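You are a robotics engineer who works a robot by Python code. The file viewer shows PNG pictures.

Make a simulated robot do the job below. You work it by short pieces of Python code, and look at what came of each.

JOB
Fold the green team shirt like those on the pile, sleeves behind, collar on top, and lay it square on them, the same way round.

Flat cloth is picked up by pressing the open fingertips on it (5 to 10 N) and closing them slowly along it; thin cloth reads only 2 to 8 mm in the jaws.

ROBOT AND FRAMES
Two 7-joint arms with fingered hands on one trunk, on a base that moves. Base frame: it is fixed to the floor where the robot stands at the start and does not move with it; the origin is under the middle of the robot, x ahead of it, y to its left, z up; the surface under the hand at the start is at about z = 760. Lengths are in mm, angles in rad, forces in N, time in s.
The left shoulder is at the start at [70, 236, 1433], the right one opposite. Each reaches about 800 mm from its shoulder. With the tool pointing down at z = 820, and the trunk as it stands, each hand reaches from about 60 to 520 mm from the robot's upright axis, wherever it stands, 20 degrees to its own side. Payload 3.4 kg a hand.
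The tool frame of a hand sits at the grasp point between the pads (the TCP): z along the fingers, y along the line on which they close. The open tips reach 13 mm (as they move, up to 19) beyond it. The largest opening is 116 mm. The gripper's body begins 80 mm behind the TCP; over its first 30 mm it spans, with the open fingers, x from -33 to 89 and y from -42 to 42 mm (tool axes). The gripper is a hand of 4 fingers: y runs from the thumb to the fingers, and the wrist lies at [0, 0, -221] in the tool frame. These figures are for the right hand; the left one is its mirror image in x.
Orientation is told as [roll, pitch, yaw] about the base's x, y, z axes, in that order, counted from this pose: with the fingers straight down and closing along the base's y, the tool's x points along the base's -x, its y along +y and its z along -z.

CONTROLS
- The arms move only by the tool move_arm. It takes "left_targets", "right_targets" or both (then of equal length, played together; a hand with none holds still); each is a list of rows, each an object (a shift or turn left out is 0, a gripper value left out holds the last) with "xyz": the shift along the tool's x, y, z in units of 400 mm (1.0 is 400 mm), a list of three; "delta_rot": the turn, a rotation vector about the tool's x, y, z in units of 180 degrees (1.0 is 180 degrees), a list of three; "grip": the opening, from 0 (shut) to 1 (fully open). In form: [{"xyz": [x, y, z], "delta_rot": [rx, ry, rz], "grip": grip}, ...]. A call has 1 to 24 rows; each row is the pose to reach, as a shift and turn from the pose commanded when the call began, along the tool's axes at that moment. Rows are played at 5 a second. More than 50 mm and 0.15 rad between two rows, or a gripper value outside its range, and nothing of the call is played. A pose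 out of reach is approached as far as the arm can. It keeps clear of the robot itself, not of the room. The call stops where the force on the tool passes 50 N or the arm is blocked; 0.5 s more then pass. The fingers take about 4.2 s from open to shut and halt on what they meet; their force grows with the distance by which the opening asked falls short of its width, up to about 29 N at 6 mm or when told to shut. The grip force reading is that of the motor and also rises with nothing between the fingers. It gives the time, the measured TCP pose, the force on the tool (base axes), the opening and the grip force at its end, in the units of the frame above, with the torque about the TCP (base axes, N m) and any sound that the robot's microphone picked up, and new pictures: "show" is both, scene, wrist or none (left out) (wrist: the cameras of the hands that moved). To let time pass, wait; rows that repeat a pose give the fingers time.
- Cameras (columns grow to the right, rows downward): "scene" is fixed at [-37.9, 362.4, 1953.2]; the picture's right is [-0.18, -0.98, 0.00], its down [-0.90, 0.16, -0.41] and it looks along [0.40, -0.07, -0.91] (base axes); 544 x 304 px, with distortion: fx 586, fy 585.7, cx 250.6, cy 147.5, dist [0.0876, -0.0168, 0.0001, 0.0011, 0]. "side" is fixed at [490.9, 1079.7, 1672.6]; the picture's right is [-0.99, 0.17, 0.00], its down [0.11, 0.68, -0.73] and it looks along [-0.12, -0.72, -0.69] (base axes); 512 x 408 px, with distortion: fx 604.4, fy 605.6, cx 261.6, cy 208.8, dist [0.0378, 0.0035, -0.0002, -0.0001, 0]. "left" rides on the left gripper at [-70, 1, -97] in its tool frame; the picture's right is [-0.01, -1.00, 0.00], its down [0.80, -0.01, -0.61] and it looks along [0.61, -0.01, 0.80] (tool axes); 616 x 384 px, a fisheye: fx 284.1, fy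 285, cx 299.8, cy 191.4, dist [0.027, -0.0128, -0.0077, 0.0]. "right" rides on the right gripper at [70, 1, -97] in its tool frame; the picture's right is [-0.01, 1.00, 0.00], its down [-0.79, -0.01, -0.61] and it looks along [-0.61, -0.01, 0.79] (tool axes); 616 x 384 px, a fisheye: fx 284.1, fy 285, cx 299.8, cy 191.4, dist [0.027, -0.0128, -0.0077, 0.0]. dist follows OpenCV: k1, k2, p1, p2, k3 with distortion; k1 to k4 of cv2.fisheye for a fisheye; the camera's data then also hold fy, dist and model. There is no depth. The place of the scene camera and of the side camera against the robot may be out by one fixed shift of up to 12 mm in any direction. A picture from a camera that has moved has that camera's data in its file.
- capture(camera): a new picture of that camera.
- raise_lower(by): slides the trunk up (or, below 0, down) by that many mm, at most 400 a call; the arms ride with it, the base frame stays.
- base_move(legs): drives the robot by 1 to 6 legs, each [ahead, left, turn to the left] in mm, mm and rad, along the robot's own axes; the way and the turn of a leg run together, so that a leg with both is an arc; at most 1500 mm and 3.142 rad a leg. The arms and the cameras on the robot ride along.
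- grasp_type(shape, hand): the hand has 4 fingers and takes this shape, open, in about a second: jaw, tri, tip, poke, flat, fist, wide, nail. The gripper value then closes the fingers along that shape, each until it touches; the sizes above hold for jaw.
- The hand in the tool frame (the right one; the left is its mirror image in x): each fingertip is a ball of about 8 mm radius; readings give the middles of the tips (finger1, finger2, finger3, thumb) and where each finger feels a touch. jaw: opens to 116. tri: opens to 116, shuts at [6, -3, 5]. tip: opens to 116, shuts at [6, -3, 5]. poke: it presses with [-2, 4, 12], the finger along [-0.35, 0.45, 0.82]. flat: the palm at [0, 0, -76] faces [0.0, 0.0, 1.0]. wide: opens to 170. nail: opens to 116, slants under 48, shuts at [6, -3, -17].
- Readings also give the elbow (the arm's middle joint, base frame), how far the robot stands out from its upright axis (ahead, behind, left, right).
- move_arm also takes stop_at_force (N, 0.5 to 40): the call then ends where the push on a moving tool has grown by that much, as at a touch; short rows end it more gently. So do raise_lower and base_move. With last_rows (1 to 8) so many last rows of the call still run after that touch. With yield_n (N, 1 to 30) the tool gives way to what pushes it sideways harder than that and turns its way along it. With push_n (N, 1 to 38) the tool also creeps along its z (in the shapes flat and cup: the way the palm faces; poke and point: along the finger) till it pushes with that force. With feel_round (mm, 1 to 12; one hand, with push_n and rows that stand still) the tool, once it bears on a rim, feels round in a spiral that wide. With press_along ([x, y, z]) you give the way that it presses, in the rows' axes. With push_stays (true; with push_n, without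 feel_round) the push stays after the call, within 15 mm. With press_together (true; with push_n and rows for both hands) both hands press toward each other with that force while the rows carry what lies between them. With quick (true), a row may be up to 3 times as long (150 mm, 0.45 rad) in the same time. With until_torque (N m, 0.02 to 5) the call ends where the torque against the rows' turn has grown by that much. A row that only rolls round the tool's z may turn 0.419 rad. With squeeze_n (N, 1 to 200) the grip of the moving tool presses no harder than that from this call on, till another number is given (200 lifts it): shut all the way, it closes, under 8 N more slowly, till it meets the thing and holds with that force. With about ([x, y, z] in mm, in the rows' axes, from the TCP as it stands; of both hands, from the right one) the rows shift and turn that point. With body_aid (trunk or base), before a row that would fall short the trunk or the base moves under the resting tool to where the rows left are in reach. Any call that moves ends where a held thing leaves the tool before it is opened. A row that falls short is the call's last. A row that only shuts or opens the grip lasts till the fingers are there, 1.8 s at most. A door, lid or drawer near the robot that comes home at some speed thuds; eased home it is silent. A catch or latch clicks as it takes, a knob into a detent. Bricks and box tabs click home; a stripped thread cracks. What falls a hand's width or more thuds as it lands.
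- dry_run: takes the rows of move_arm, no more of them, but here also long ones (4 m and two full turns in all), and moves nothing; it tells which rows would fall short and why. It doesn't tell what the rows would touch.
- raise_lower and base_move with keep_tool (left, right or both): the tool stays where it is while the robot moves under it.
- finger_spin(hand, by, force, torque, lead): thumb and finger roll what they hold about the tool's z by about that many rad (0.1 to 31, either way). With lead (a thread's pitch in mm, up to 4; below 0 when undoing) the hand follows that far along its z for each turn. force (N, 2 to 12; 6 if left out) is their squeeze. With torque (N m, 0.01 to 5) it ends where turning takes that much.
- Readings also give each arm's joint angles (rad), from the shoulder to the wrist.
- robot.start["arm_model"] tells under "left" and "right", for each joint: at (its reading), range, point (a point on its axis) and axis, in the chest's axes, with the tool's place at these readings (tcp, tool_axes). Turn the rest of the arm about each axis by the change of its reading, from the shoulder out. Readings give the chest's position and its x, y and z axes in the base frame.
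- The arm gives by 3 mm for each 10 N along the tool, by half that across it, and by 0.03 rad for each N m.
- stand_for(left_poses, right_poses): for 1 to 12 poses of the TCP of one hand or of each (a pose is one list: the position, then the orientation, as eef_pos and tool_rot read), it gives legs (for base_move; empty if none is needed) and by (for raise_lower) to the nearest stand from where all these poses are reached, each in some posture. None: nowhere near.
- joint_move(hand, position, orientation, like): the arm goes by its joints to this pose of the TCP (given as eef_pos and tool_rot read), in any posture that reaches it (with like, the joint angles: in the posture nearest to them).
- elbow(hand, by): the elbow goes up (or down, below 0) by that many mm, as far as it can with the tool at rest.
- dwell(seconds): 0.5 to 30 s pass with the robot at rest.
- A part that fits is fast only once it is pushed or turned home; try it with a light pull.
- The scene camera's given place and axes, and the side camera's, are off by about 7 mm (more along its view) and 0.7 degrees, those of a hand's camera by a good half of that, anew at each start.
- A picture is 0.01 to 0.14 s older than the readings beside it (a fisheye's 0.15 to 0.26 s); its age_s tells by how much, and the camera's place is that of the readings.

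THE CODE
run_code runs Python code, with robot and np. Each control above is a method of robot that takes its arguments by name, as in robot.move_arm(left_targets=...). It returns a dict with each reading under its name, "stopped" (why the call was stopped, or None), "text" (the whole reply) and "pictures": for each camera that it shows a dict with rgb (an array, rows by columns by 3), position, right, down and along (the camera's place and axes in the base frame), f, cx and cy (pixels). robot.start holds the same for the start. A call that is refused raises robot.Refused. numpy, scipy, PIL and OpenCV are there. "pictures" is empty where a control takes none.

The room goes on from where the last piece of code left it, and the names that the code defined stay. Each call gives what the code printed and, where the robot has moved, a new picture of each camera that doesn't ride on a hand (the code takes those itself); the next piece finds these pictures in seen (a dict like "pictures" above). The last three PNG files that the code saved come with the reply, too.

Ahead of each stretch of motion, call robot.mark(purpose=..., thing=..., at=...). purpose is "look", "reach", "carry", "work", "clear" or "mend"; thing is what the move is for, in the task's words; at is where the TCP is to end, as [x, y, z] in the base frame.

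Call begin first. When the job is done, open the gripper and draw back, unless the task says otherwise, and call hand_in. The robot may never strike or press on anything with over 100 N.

Request:
begin()

```text
The code runs in /workdir/runs/start0.
t: 0.0
left_eef_pos: [312.2, 333.3, 1051.5]
left_tool_rot: [0.0, 0.002, 0.0]
left_wrist_force: [0.0, 0.0, 0.0]
left_torque: [0.0, 0.0, 0.0]
left_gripper_width: 115.9
left_finger_force: 0.2
left_shape: jaw
left_fingertips: [[-19.0, 66.1, 5.0], [18.9, 66.2, 4.6], [19.4, -65.2, 5.5], [-19.6, -65.8, 5.0]]
left_joint angles: [-0.415, 1.031, 0.024, 2.243, 0.918, -1.562, 2.122]
left_elbow: [40.0, 471.0, 1294.0]
right_eef_pos: [451.7, 4.7, 1086.6]
right_tool_rot: [-0.002, 0.002, 0.0]
right_wrist_force: [0.0, 0.0, 0.0]
right_torque: [0.0, 0.0, 0.0]
right_gripper_width: 115.9
right_finger_force: 0.1
right_shape: jaw
right_fingertips: [[18.8, 66.4, 5.4], [-19.8, 66.0, 4.7], [-19.2, -65.7, 4.9], [19.5, -66.5, 4.7]]
right_joint angles: [0.6, -0.058, -0.738, 1.478, 0.38, -1.951, -0.759]
right_elbow: [241.0, -201.0, 1221.0]
trunk travel left (down, up): [-940.0, 0.0]
robot x, y, heading: [-4.7, -0.2, -0.0]
stands out: [500.0, 260.0, 550.0, 300.0]
chest position: [2.7, 2.1, 1433.3]
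chest axes: [[1.0, 0.0, -0.0019], [0.0, 1.0, -0.0015], [0.0019, 0.0015, 1.0]]
at 0 s; pictures: scene, side
```

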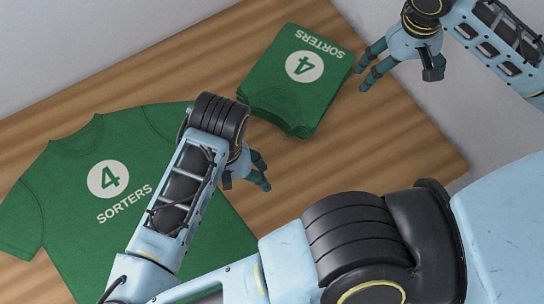

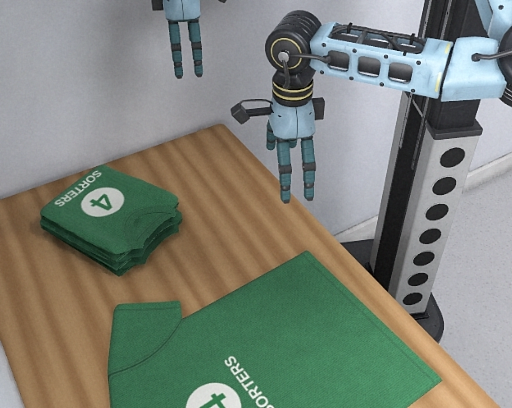

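```python
import numpy as np, cv2, pickle
from PIL import Image
print(robot.start.keys())
for k,v in robot.start.items():
    if k not in ('pictures','text'): print(k, v)
P={}
for c in ['scene','side','left','right']:
    r=robot.capture(camera=c)
    p=r['pictures'][c]; P[c]=p
    print(c,{k:v for k,v in p.items() if k!='rgb'})
def up(a,s): return cv2.resize(a,None,fx=s,fy=s,interpolation=cv2.INTER_CUBIC)
Image.fromarray(up(P['scene']['rgb'],3)).save('scene.png')
Image.fromarray(up(P['side']['rgb'],3)).save('side.png')
Image.fromarray(np.vstack([up(P['left']['rgb'],2),up(P['right']['rgb'],2)])).save('hands.png')
```

```text
dict_keys(['stopped', 'text', 't', 'left_eef_pos', 'left_tool_rot', 'left_wrist_force', 'left_torque', 'left_gripper_width', 'left_finger_force', 'left_shape', 'left_fingertips', 'left_joint angles', 'left_elbow', 'right_eef_pos', 'right_tool_rot', 'right_wrist_force', 'right_torque', 'right_gripper_width', 'right_finger_force', 'right_shape', 'right_fingertips', 'right_joint angles', 'right_elbow', 'trunk travel left (down, up)', 'robot x, y, heading', 'stands out', 'chest position', 'chest axes', 'pictures', 'arm_model'])
stopped None
t 0.0
left_eef_pos [312.2, 333.3, 1051.5]
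left_tool_rot [0.0, 0.002, 0.0]
left_wrist_force [0.0, 0.0, 0.0]
left_torque [0.0, 0.0, 0.0]
left_gripper_width 115.9
left_finger_force 0.2
left_shape jaw
left_fingertips [[-19.0, 66.1, 5.0], [18.9, 66.2, 4.6], [19.4, -65.2, 5.5], [-19.6, -65.8, 5.0]]
left_joint angles [-0.415, 1.031, 0.024, 2.243, 0.918, -1.562, 2.122]
left_elbow [40.0, 471.0, 1294.0]
right_eef_pos [451.7, 4.7, 1086.6]
right_tool_rot [-0.002, 0.002, 0.0]
right_wrist_force [0.0, 0.0, 0.0]
right_torque [0.0, 0.0, 0.0]
right_gripper_width 115.9
right_finger_force 0.1
right_shape jaw
right_fingertips [[18.8, 66.4, 5.4], [-19.8, 66.0, 4.7], [-19.2, -65.7, 4.9], [19.5, -66.5, 4.7]]
right_joint angles [0.6, -0.058, -0.738, 1.478, 0.38, -1.951, -0.759]
right_elbow [241.0, -201.0, 1221.0]
trunk travel left (down, up) [-940.0, 0.0]
robot x, y, heading [-4.7, -0.2, -0.0]
stands out [500.0, 260.0, 550.0, 300.0]
chest position [2.7, 2.1, 1433.3]
chest axes [[1.0, 0.0, -0.0019], [0.0, 1.0, -0.0015], [0.0019, 0.0015, 1.0]]
arm_model {'left': {'at': [-0.41574, 1.03236, 0.02496, 2.2424, 0.91874, -1.5619, 2.12267], 'range': [[-1.15192, 2.96706], [-0.40143, 2.56563], [-2.56563, 2.56563], [0.03491, 2.51327], [-2.86234, 2.86234], [-2.00713, 2.00713], [-3.00197, 3.00197]], 'point': [[67.3, 167.1, 0.5], [67.3, 234.0, 0.6], [50.4, 304.5, -37.9], [37.4, 469.4, -138.5], [132.0, 438.0, -156.6], [307.7, 329.8, -158.2], [307.9, 329.9, -213.2]], 'axis': [[0.0, -1.0, -0.0015], [0.9156, 0.0006, -0.4021], [0.2062, -0.8592, 0.4683], [-0.3222, -0.5115, -0.7966], [-0.8516, 0.5241, 0.0079], [-0.5241, -0.8516, -0.003], [-0.0024, -0.002, 1.0]], 'slides': [False, False, False, False, False, False, False], 'tcp': [308.3, 330.3, -379.6], 'tool_axes': [[-1.0, -0.0002, -0.0024], [-0.0002, 1.0, 0.002], [0.0024, 0.002, -1.0]]}, 'right': {'at': [0.60004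, -0.05725, -0.7374, 1.47812, 0.37961, -1.9511, -0.75852], 'range': [[-1.15192, 2.96706], [-0.40143, 2.56563], [-2.56563, 2.56563], [0.03491, 2.51327], [-2.86234, 2.86234], [-2.00713, 2.00713], [-3.00197, 3.00197]], 'point': [[67.3, -171.3, 0.0], [67.3, -238.2, -0.1], [113.7, -233.4, -67.6], [238.8, -203.0, -212.2], [315.3, -137.7, -200.6], [447.0, 1.3, -123.5], [447.2, 1.3, -178.5]], 'axis': [[0.0, -1.0, -0.0015], [-0.8242, 0.0008, -0.5662], [0.5653, 0.0585, -0.8228], [0.5783, -0.7394, 0.3447], [0.6381, 0.6732, 0.3737], [0.7255, -0.6882, 0.0011], [0.0026, 0.0012, -1.0]], 'slides': [False, False, False, False, False, False, False], 'tcp': [447.6, 1.5, -344.9], 'tool_axes': [[-1.0, 0.0006, -0.0026], [0.0006, 1.0, 0.0012], [0.0026, 0.0012, -1.0]]}}
scene {'position': array([ -37.9,  362.4, 1953.2]), 'right': array([-0.1764, -0.9843,  0.    ]), 'down': array([-0.8976,  0.1609, -0.4105]), 'along': array([ 0.4041, -0.0724, -0.9119]), 'f': 586.0, 'cx': 250.6, 'cy': 147.5, 'fy': 585.7, 'dist': array([ 0.0876, -0.0168,  0.0001,  0.0011,  0.    ]), 'model': 'radial', 'age_s': 0.043}
side {'position': array([ 490.9, 1079.7, 1672.6]), 'right': array([-0.986 ,  0.1669,  0.    ]), 'down': array([ 0.1149,  0.6786, -0.7254]), 'along': array([-0.1211, -0.7153, -0.6883]), 'f': 604.4, 'cx': 261.6, 'cy': 208.8, 'fy': 605.6, 'dist': array([ 0.0378,  0.0035, -0.0002, -0.0001,  0.    ]), 'model': 'radial', 'age_s': 0.018}
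left {'position': array([ 382.1,  334. , 1149. ]), 'right': array([ 0.0085, -1.    , -0.    ]), 'down': array([-0.7942, -0.0068,  0.6077]), 'along': array([-0.6077, -0.0051, -0.7942]), 'f': 284.1, 'cx': 299.8, 'cy': 191.4, 'fy': 285.0, 'dist': array([ 0.027 , -0.0128, -0.0077,  0.    ]), 'model': 'fisheye', 'age_s': 0.195}
right {'position': array([ 381.8,    5.1, 1184. ]), 'right': array([ 1.01e-02,  1.00e+00, -8.00e-04]), 'down': array([ 0.7956, -0.0076,  0.6058]), 'along': array([ 0.6058, -0.0068, -0.7956]), 'f': 284.1, 'cx': 299.8, 'cy': 191.4, 'fy': 285.0, 'dist': array([ 0.027 , -0.0128, -0.0077,  0.    ]), 'model': 'fisheye', 'age_s': 0.215}
at 0 s; pictures: scene.png, side.png, hands.png
```

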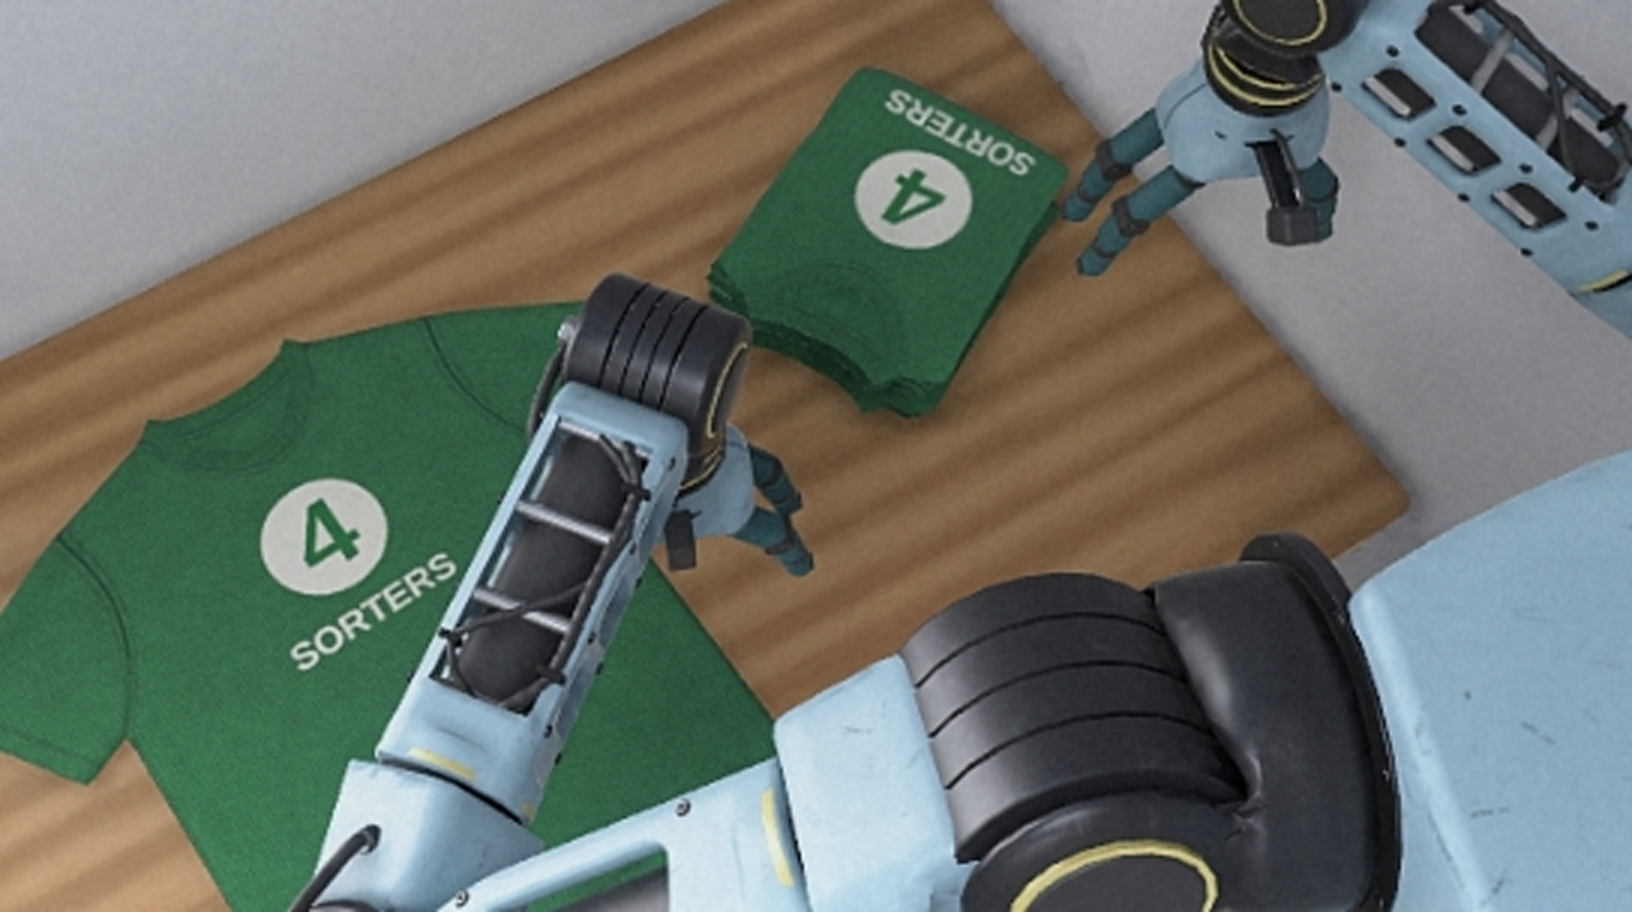

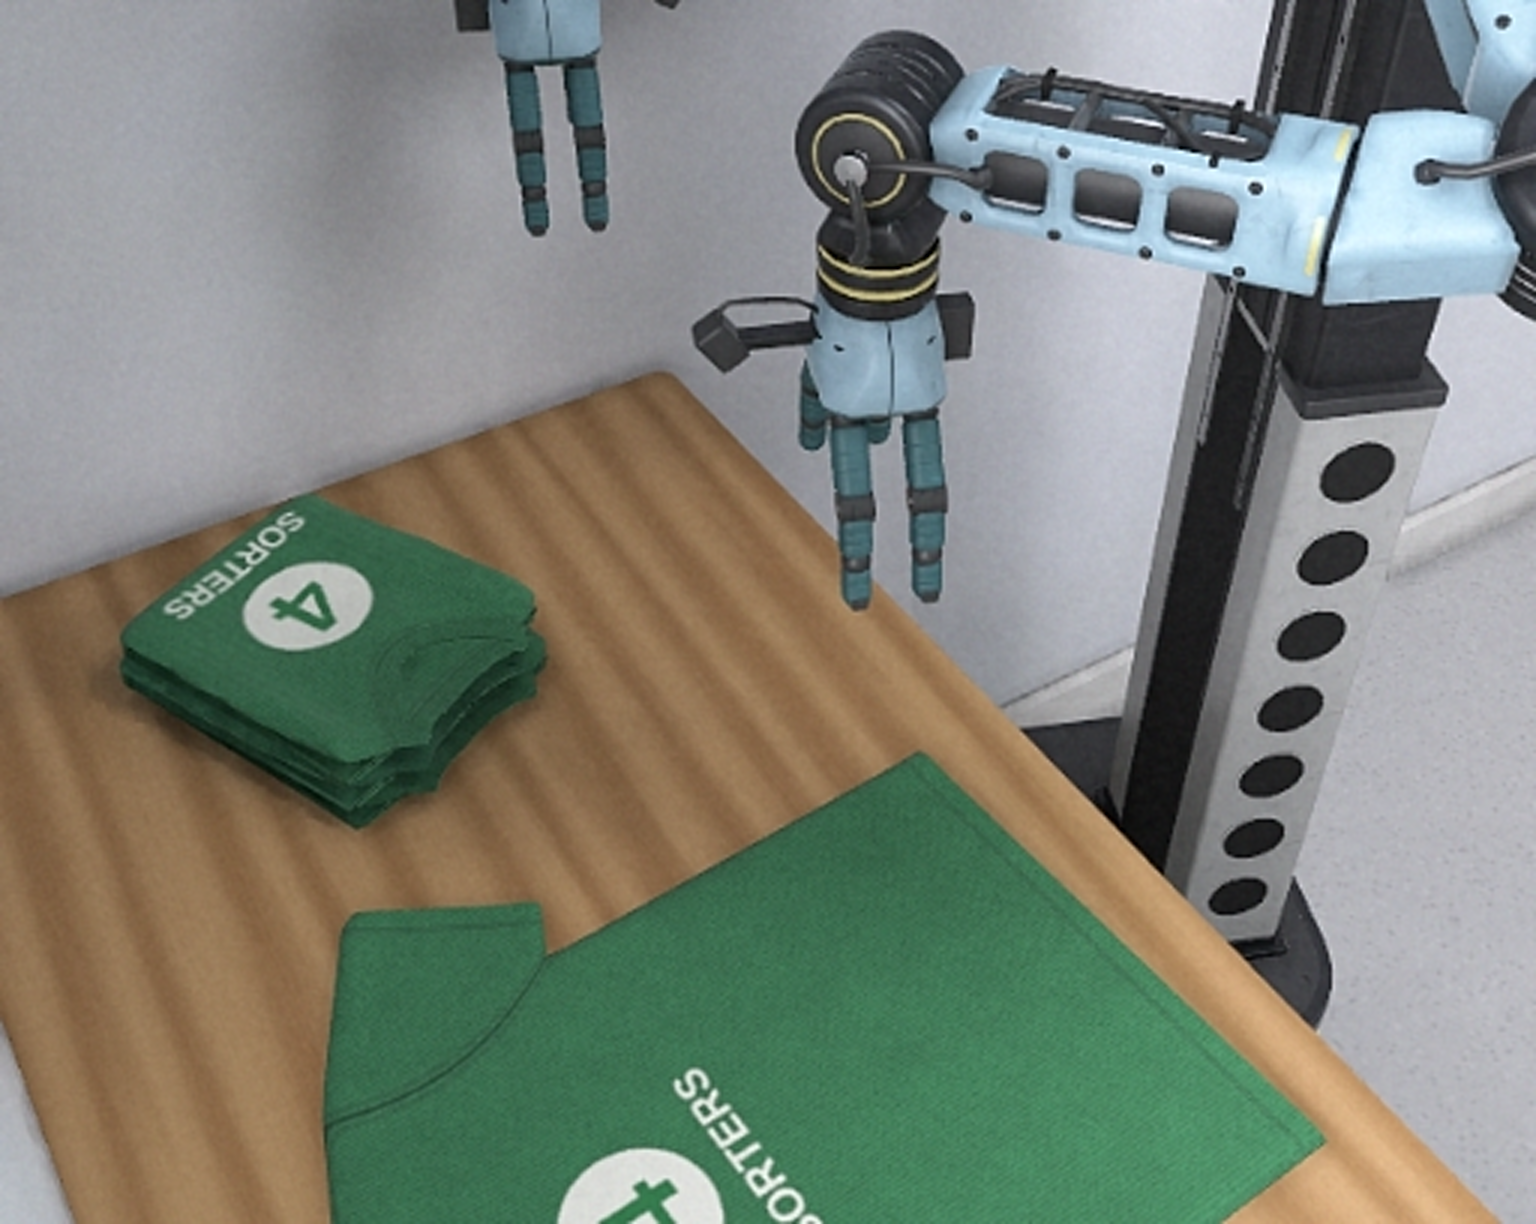

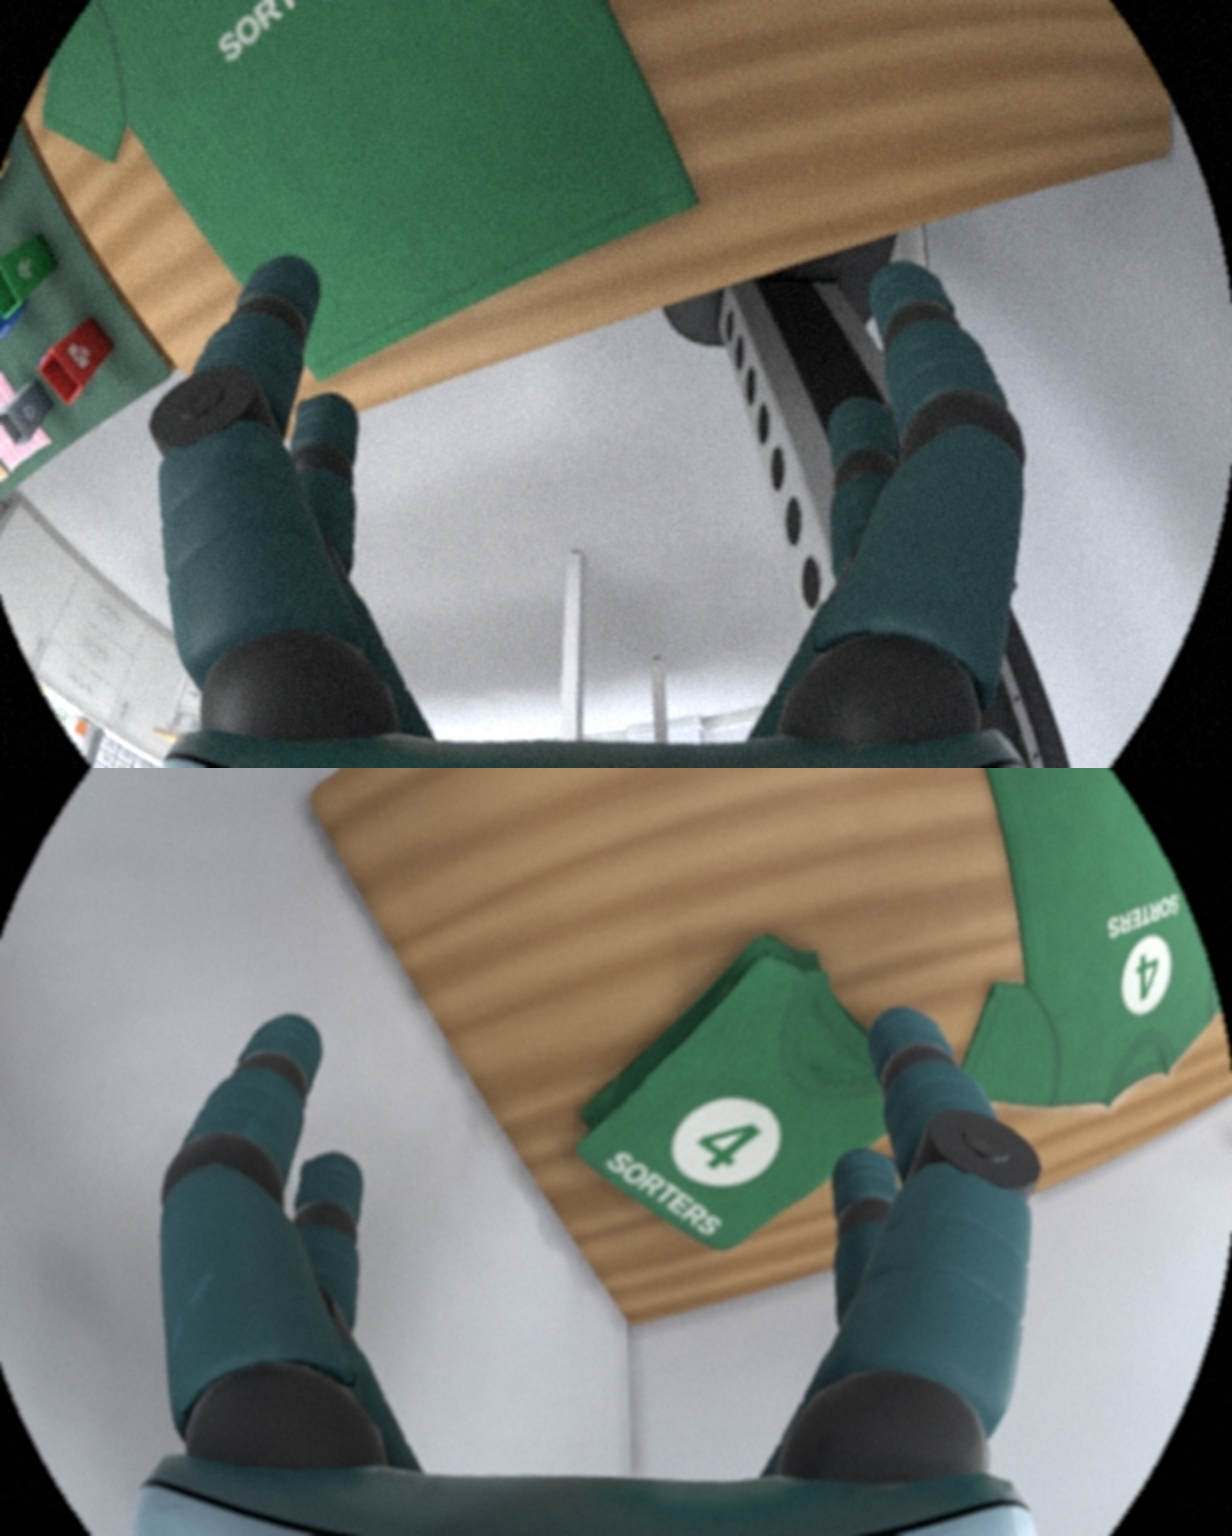

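```python
from PIL import ImageDraw
def project(p,X):
    X=np.asarray(X,float); d=X-p['position']
    x=d@p['right']; y=d@p['down']; z=d@p['along']
    k=p['dist']
    if p['model']=='fisheye':
        r=np.hypot(x,y); th=np.arctan2(r,z)
        td=th*(1+k[0]*th**2+k[1]*th**4+k[2]*th**6+k[3]*th**8)
        s=td/np.maximum(r,1e-9); u=x*s; v=y*s
        bad=th>1.25
    else:
        a=x/z;b=y/z;r2=a*a+b*b; rad=1+k[0]*r2+k[1]*r2**2+k[4]*r2**3
        u=a*rad+2*k[2]*a*b+k[3]*(r2+2*a*a); v=b*rad+k[2]*(r2+2*b*b)+2*k[3]*a*b
        bad=(z<=0)|(r2>1)
    U=p['f']*u+p['cx']; V=p['fy']*v+p['cy']
    U=np.where(bad,-1000,U);V=np.where(bad,-1000,V)
    return np.stack([U,V],-1)
def ray(p,u,v):
    K=np.array([[p['f'],0,p['cx']],[0,p['fy'],p['cy']],[0,0,1]])
    pt=np.array([[[u,v]]],float)
    if p['model']=='fisheye':
        a=np.array([(u-p['cx'])/p['f'],(v-p['cy'])/p['fy']]);td=np.linalg.norm(a);k=p['dist'];th=td
        for i in range(30): th=td/(1+k[0]*th**2+k[1]*th**4+k[2]*th**6+k[3]*th**8)
        c=np.r_[a/max(td,1e-9)*np.sin(th),np.cos(th)]
    else:
        a=cv2.undistortPoints(pt,K,np.array(p['dist']))[0,0]; c=np.r_[a,1]
    d=c[0]*p['right']+c[1]*p['down']+c[2]*p['along']
    return d/np.linalg.norm(d)
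def hit(p,u,v,z=760):
    d=ray(p,u,v); return p['position']+d*(z-p['position'][2])/d[2]
def tri(obs):
    A=np.zeros((3,3));b=np.zeros(3)
    for p,u,v in obs:
        d=ray(p,u,v);M=np.eye(3)-np.outer(d,d);A+=M;b+=M@p['position']
    X=np.linalg.solve(A,b)
    return X,[float(np.linalg.norm(np.cross(X-p['position'],ray(p,u,v)))) for p,u,v in obs]
def ortho(p,z=760,xr=(0,950),yr=(-350,950),s=1.0,grid=100,pts=None):
    xs=np.arange(xr[1],xr[0],-1/s); ys=np.arange(yr[1],yr[0],-1/s)
    Y,X=np.meshgrid(ys,xs)
    uv=project(p,np.stack([X,Y,np.full_like(X,z)],-1)).astype(np.float32)
    im=cv2.remap(p['rgb'],uv[...,0],uv[...,1],cv2.INTER_CUBIC)
    im=Image.fromarray(im); d=ImageDraw.Draw(im,'RGBA')
    if grid:
        for x in range(int(np.ceil(xr[0]/grid))*grid,int(xr[1])+1,grid):
            d.line([(0,(xr[1]-x)*s),(im.size[0],(xr[1]-x)*s)],fill=(255,255,0,70)); d.text((2,(xr[1]-x)*s),str(x),fill=(255,255,0,255))
        for y in range(int(np.ceil(yr[0]/grid))*grid,int(yr[1])+1,grid):
            d.line([((yr[1]-y)*s,0),((yr[1]-y)*s,im.size[1])],fill=(255,255,0,70)); d.text(((yr[1]-y)*s+2,2),str(y),fill=(255,255,0,255))
    if pts is not None:
        for q in pts:
            a,b=(yr[1]-q[1])*s,(xr[1]-q[0])*s
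            d.ellipse([a-3,b-3,a+3,b+3],fill=(255,0,0,255))
    return im
ortho(P['scene']).save('o1.png');ortho(P['side']).save('o2.png')
a=np.array(ortho(P['left'],s=.8));b=np.array(ortho(P['right'],s=.8))
Image.fromarray(np.vstack([a,b])).save('o3.png')
```

```text
at 0 s; pictures: o1.png, o2.png, o3.png
```

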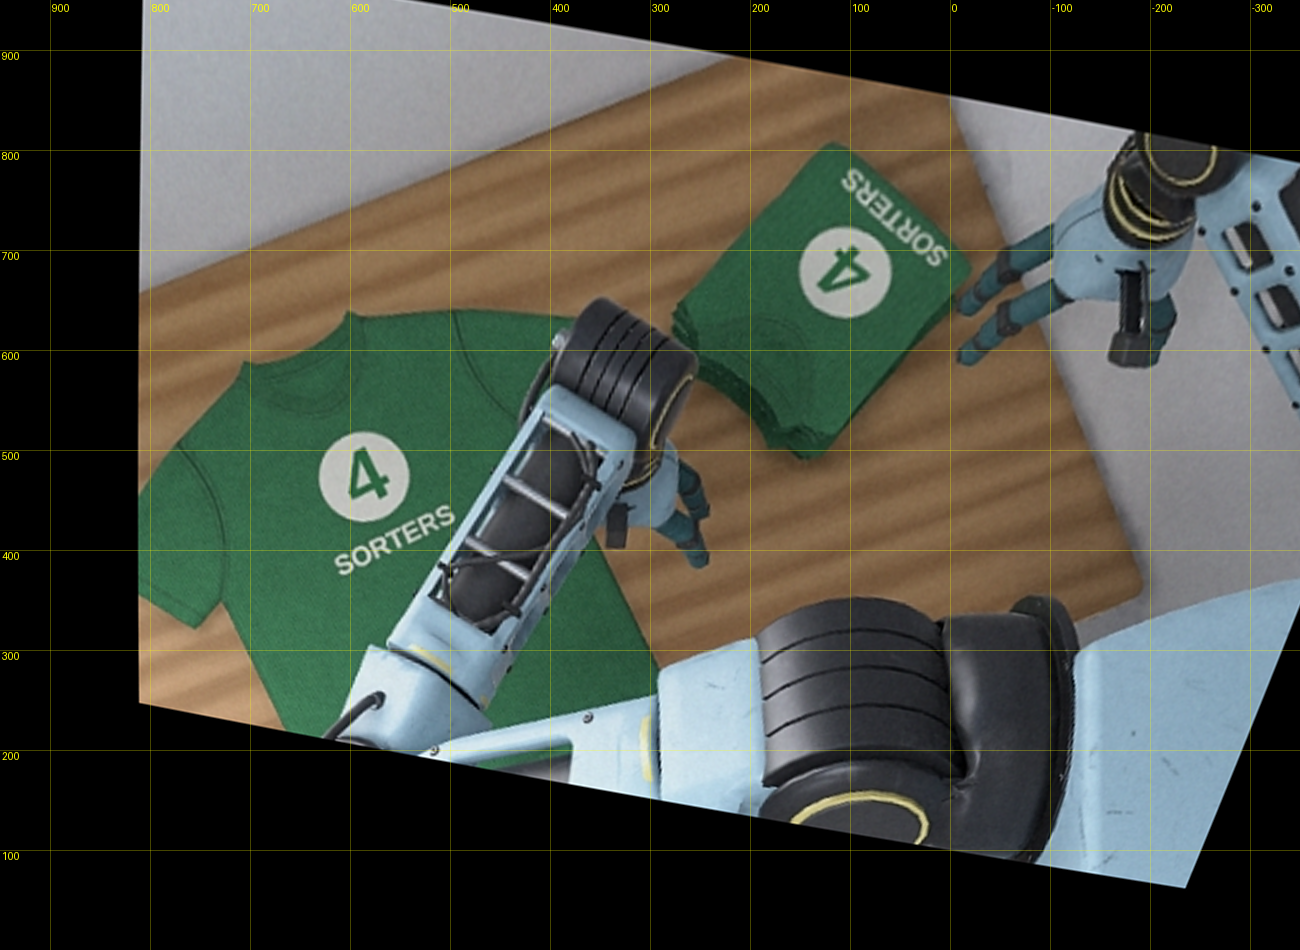

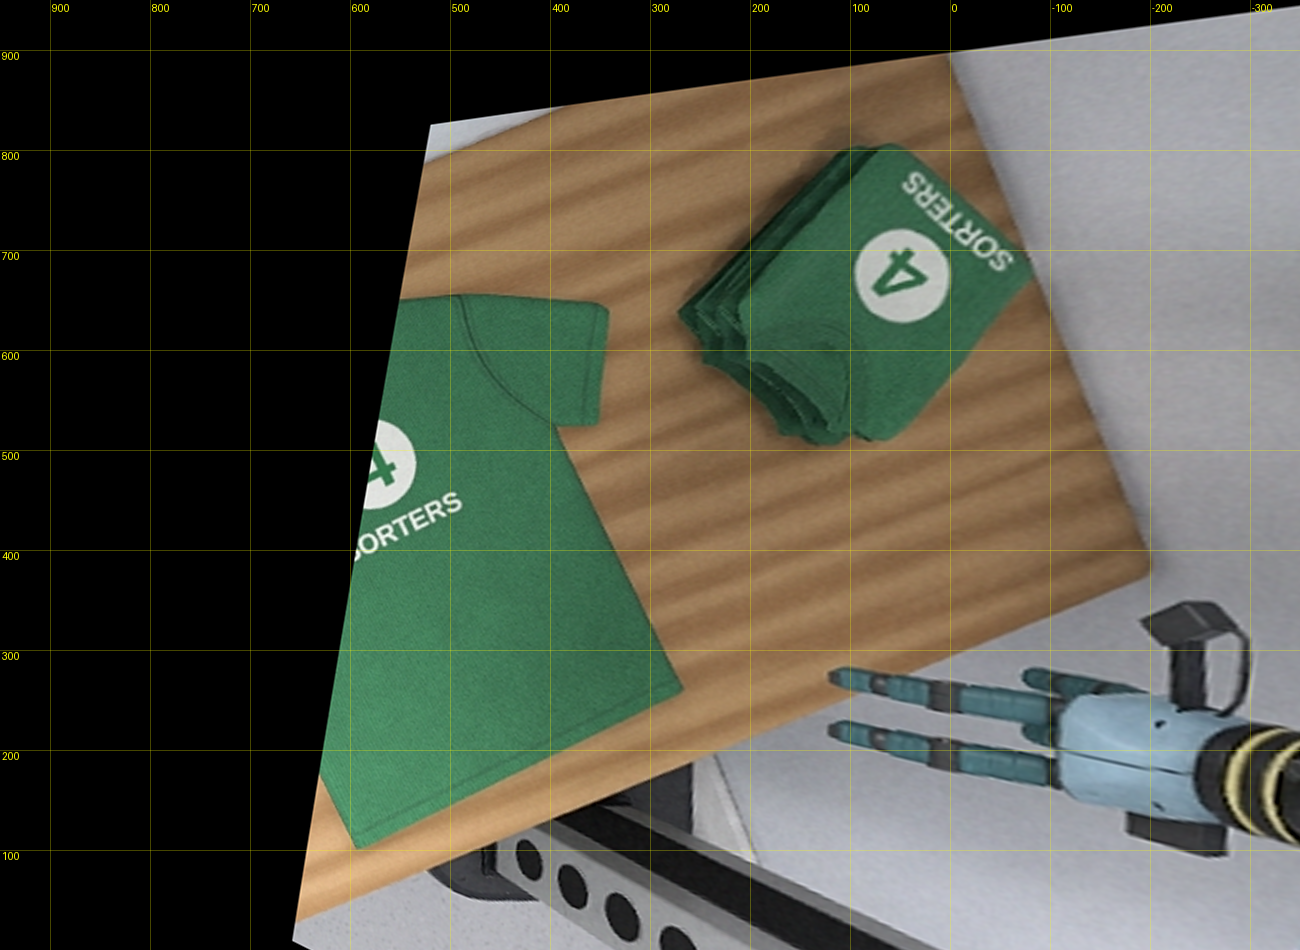

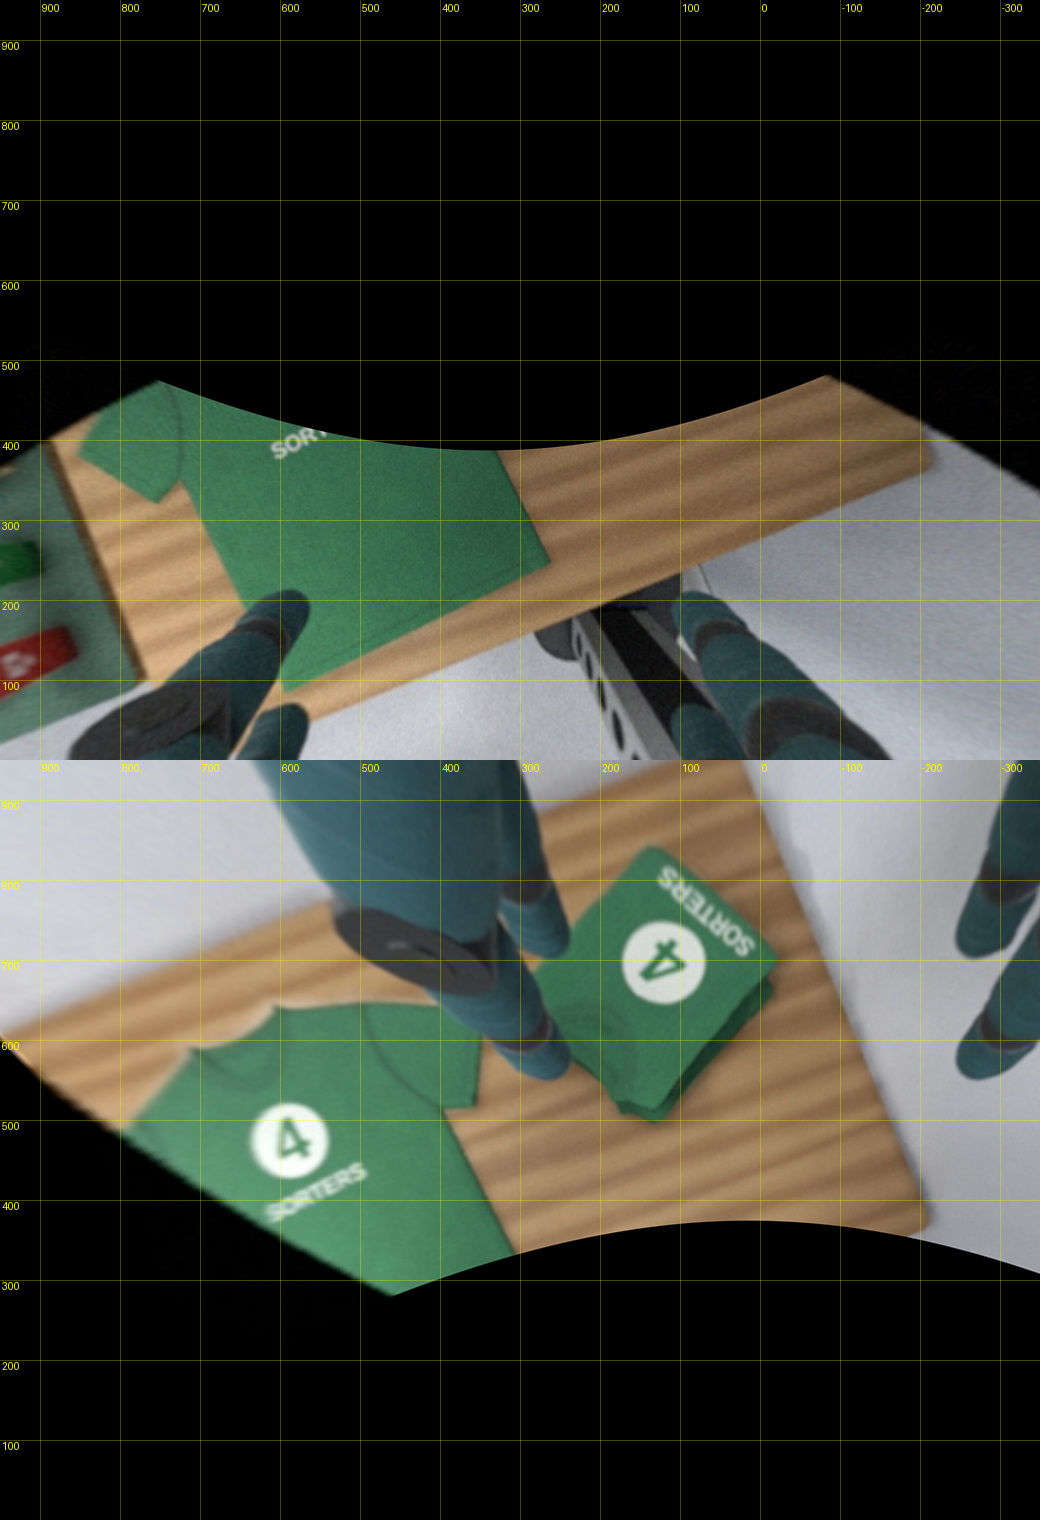

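```python
import time,os
print(os.cpu_count())
def avg(c,n=8):
    a=[]
    for i in range(n):
        p=robot.capture(camera=c)['pictures'][c]; a.append(p['rgb'].astype(np.float32))
    p=dict(p); p['rgb']=np.clip(np.mean(a,0),0,255).astype(np.uint8); return p
P0={c:avg(c) for c in ['scene','side','left','right']}
pickle.dump(P0,open('P0.pkl','wb'))
def crop(p,x0,y0,x1,y1,s,gam=1.0):
    a=p['rgb'][y0:y1,x0:x1]
    a=(255*(a/255.)**gam).astype(np.uint8)
    return cv2.resize(a,None,fx=s,fy=s,interpolation=cv2.INTER_LANCZOS4)
Image.fromarray(crop(P0['side'],30,155,195,285,8,0.7)).save('a.png')
Image.fromarray(crop(P0['scene'],225,10,370,145,8,0.7)).save('b.png')
Image.fromarray(crop(P0['right'],275,70,470,255,6,0.8)).save('c.png')
```

```text
2
at 0 s; pictures: a.png, b.png, c.png
```

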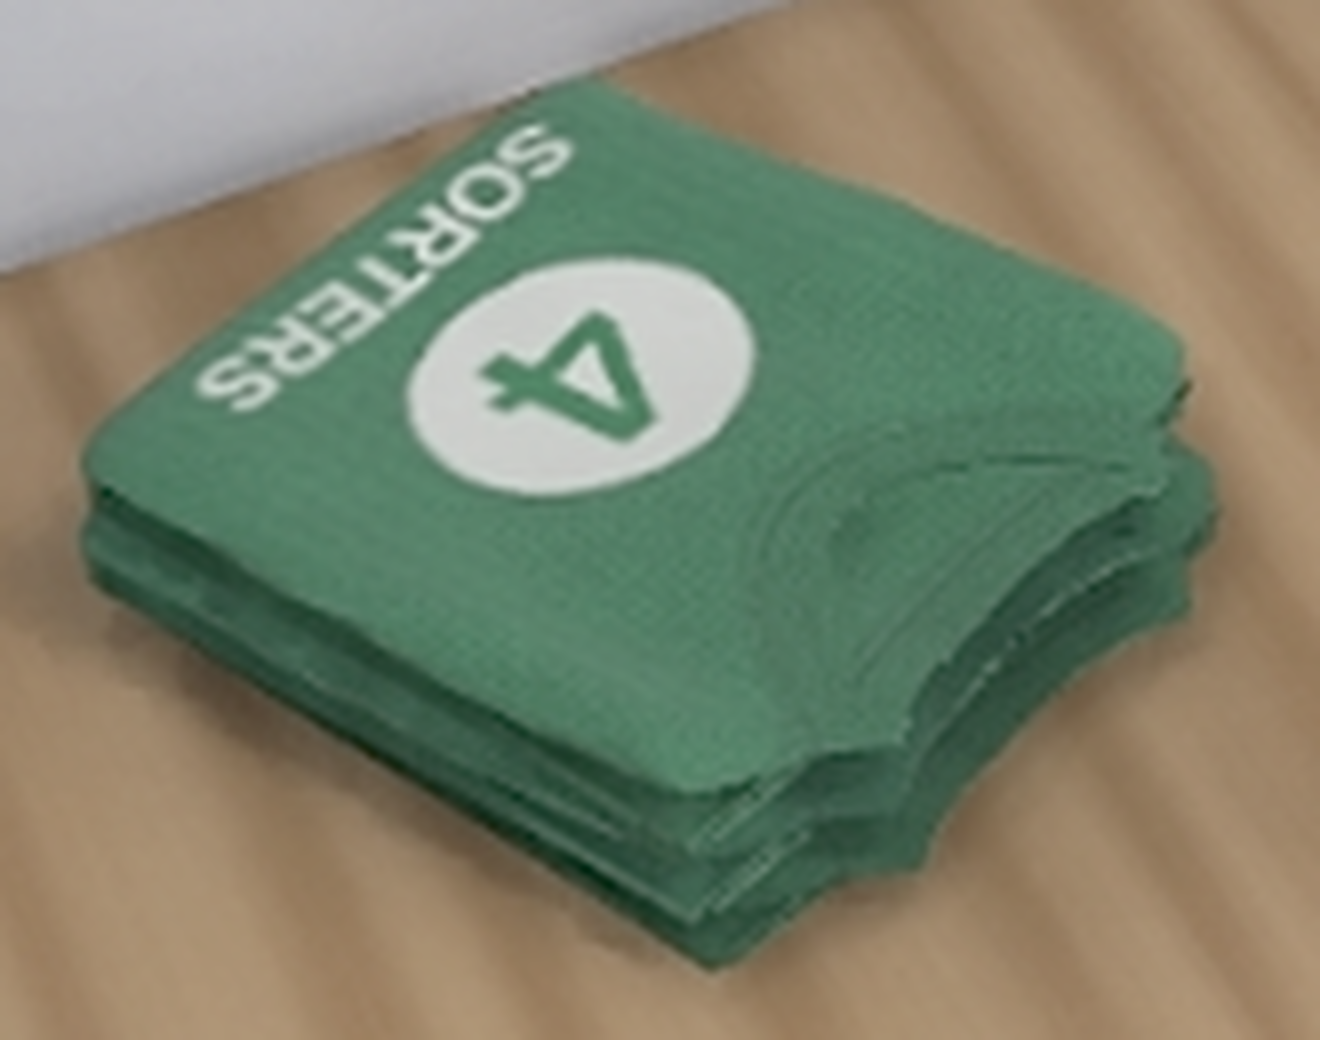

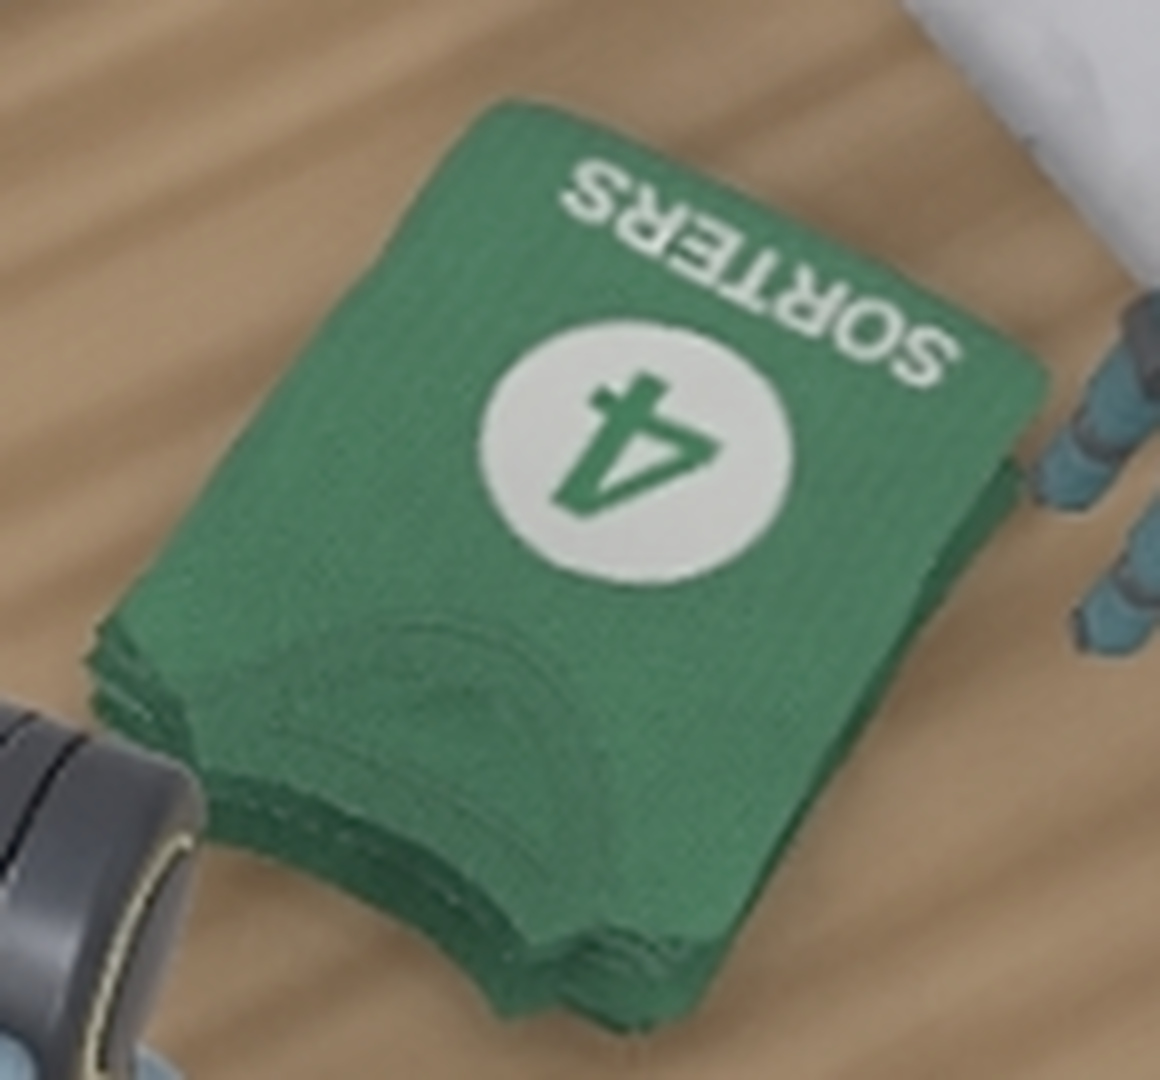

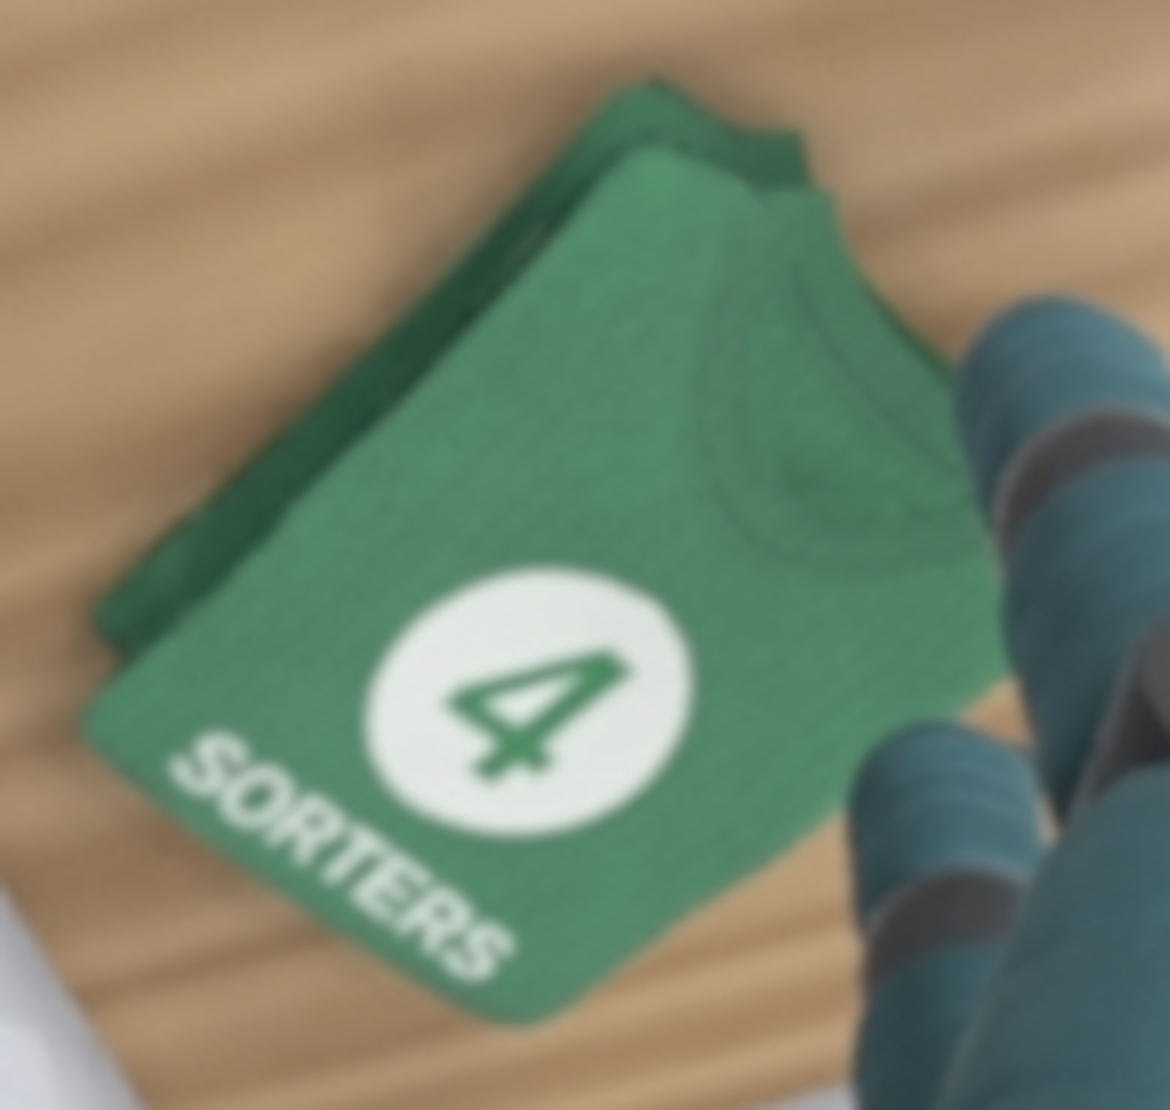

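```python
def gridcrop(p,x0,y0,x1,y1,s,step=10,gam=0.8,pts=None):
    a=crop(p,x0,y0,x1,y1,s,gam); im=Image.fromarray(a); d=ImageDraw.Draw(im,'RGBA')
    for x in range((x0+step-1)//step*step,x1,step):
        X=(x-x0+.5)*s; d.line([(X,0),(X,8)],fill=(255,255,0,255)); d.text((X+2,8),str(x),fill=(255,255,0,255))
    for y in range((y0+step-1)//step*step,y1,step):
        Y=(y-y0+.5)*s; d.line([(0,Y),(8,Y)],fill=(255,255,0,255)); d.text((10,Y-4),str(y),fill=(255,255,0,255))
    if pts is not None:
        for q in pts:
            a,b=(q[0]-x0+.5)*s,(q[1]-y0+.5)*s
            d.ellipse([a-3,b-3,a+3,b+3],fill=(255,0,0,255))
    return im
# picks from the x3 / x2 enlargements
f3=lambda a,b:((a+.5)/3-.5,(b+.5)/3-.5)
f2=lambda a,b:((a+.5)/2-.5,(b+.5)/2-.5)
obs={
 'hemR':{'side':f3(921,752),'left':f2(699,204)},
 'hemL':{'side':f3(1326,1141),'left':f2(318,380)},
 'pitR':{'side':f3(547,958),'right':f2(1026,984-768)},
 'slvR1':{'side':f3(541,903),'right':f2(992,982-768)},
 'pitL':{'scene':f3(128,740),'left':f2(129,128)},
 'slvL1':{'scene':f3(90,785),'left':f2(115,163)},
 'colR':{'scene':f3(285,339),'right':f2(1110,1106-768)},
 'colL':{'scene':f3(148,420),'right':f2(1170,1074-768)},
 'seamR':{'scene':f3(424,320),'side':f3(324,1124),'right':f2(1056,1104-768)},
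}
def blob(p,u,v,thr=None):
    g=p['rgb'][...,0].astype(float); m=(g>(thr or 125)).astype(np.uint8)
    cs,_=cv2.findContours(m,cv2.RETR_EXTERNAL,cv2.CHAIN_APPROX_NONE)
    for c in cs:
        if cv2.pointPolygonTest(c,(float(u),float(v)),False)>=0: return c[:,0,:].astype(float)
def circ_center(p,u,v,z,thr=None):
    c=blob(p,u,v,thr); X=np.array([hit(p,a,b,z) for a,b in c])
    A=np.c_[2*X[:,:2],np.ones(len(X))]; s=np.linalg.lstsq(A,(X[:,:2]**2).sum(1),rcond=None)[0]
    return project(p,[s[0],s[1],z]), s[:2], np.sqrt(s[2]+s[0]**2+s[1]**2)
obs['logo']={};obs['plogo']={}
for n,c,u,v,z in [('logo','scene',108,179,762),('logo','right',573,103,762),('plogo','scene',304,66,805),('plogo','side',102,202,805),('plogo','right',363,186,805)]:
    r=circ_center(P0[c],u,v,z,thr=140 if c=='right' else 120); print(n,c,r); obs[n][c]=tuple(r[0])
for n,o in obs.items():
    print(n,[ (c,hit(P0[c],*uv,762)[:2].round()) for c,uv in o.items()], tri([(P0[c],*uv) for c,uv in o.items()]))
def tips(r,h):
    from scipy.spatial.transform import Rotation as Rot
    R=Rot.from_euler('xyz',r[h+'_tool_rot']).as_matrix()@np.diag([-1,1,-1])
    return np.array(r[h+'_eef_pos'])+np.array(r[h+'_fingertips'])@R.T
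T=np.vstack([tips(robot.start,'left'),tips(robot.start,'right')])
gridcrop(P0['scene'],230,40,460,205,6,pts=project(P0['scene'],T)).save('a.png')
gridcrop(P0['side'],150,30,340,215,6,pts=project(P0['side'],T)).save('b.png')
print(project(P0['scene'],T),project(P0['side'],T))
```

```text
logo scene (array([107.61540311, 178.2114589 ]), array([472.73231754, 585.87393777]), np.float64(43.87975614773523))
logo right (array([573.58832083, 103.24197618]), array([473.81632588, 585.97545595]), np.float64(47.332517760423194))
plogo scene (array([304.02029712,  65.8251832 ]), array([651.00468926, 114.88579344]), np.float64(42.50204973752406))
plogo side (array([102.29355892, 201.23146253]), array([665.47330369,  99.27186781]), np.float64(43.41626064661359))
plogo right (array([363.02142876, 187.84316019]), array([663.85897035, 108.54608991]), np.float64(45.43705095880739))
hemR [('side', array([261., 270.])), ('left', array([247., 262.]))] (array([252.52863985, 262.56221682, 756.97382956]), [6.609443082207399, 6.609443082207321])
hemL [('side', array([102., 595.])), ('left', array([ 88., 593.]))] (array([ 95.65978498, 591.68274196, 762.37361222]), [6.424822209858108, 6.4248222098582035])
pitR [('side', array([524., 398.])), ('right', array([513., 397.]))] (array([518.76718989, 398.14843202, 760.47258149]), [4.908690594961721, 4.908690594961552])
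slvR1 [('side', array([524., 355.])), ('right', array([517., 354.]))] (array([520.77350872, 355.21036048, 760.57278299]), [3.5935796494275154, 3.5935796494278867])
pitL [('scene', array([347., 727.])), ('left', array([347., 722.]))] (array([347.33832812, 728.15164577, 757.13785695]), [0.9036302244924923, 0.9036302244923627])
slvL1 [('scene', array([320., 753.])), ('left', array([320., 751.]))] (array([320.38631281, 753.12664612, 760.36037786]), [0.22139691511913023, 0.22139691511888152])
colR [('scene', array([638., 602.])), ('right', array([642., 607.]))] (array([638.2020474 , 601.56302753, 764.91269801]), [1.3553491409222291, 1.3553491409227338])
colL [('scene', array([588., 706.])), ('right', array([589., 716.]))] (array([584.61765814, 703.55971699, 769.17265422]), [0.4867430747934025, 0.4867430747935315])
seamR [('scene', array([636., 497.])), ('side', array([655., 490.])), ('right', array([643., 503.]))] (array([643.95538112, 496.9804046 , 764.89146347]), [8.017354207014153, 11.099587492385735, 3.95175506980885])
logo [('scene', array([473., 586.])), ('right', array([474., 586.]))] (array([473.37203083, 586.01049153, 761.77468801]), [0.4747923688788832, 0.4747923688787465])
plogo [('scene', array([677., 106.])), ('side', array([674.,  51.])), ('right', array([696., 120.]))] (array([659.34643353, 109.57038338, 807.50074602]), [9.697038001661062, 6.906305180812043, 2.9446304941003936])
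[[189.42635538 175.73367696]
 [192.43684301 196.93250046]
 [271.49797931 184.07139289]
 [267.41130776 162.4644905 ]
 [369.8112985   82.32414838]
 [364.40024725  63.1062539 ]
 [438.70772223  51.47453751]
 [446.07411901  70.11338591]] [[289.94294443 192.12036217]
 [313.83906946 189.20905221]
 [296.5637931  139.17158979]
 [274.10539597 141.08565191]
 [202.29776689  68.7028809 ]
 [181.59367639  70.06150751]
 [177.06341793  36.16347956]
 [196.18440417  34.35044189]]
at 0 s; pictures: a.png, b.png
```

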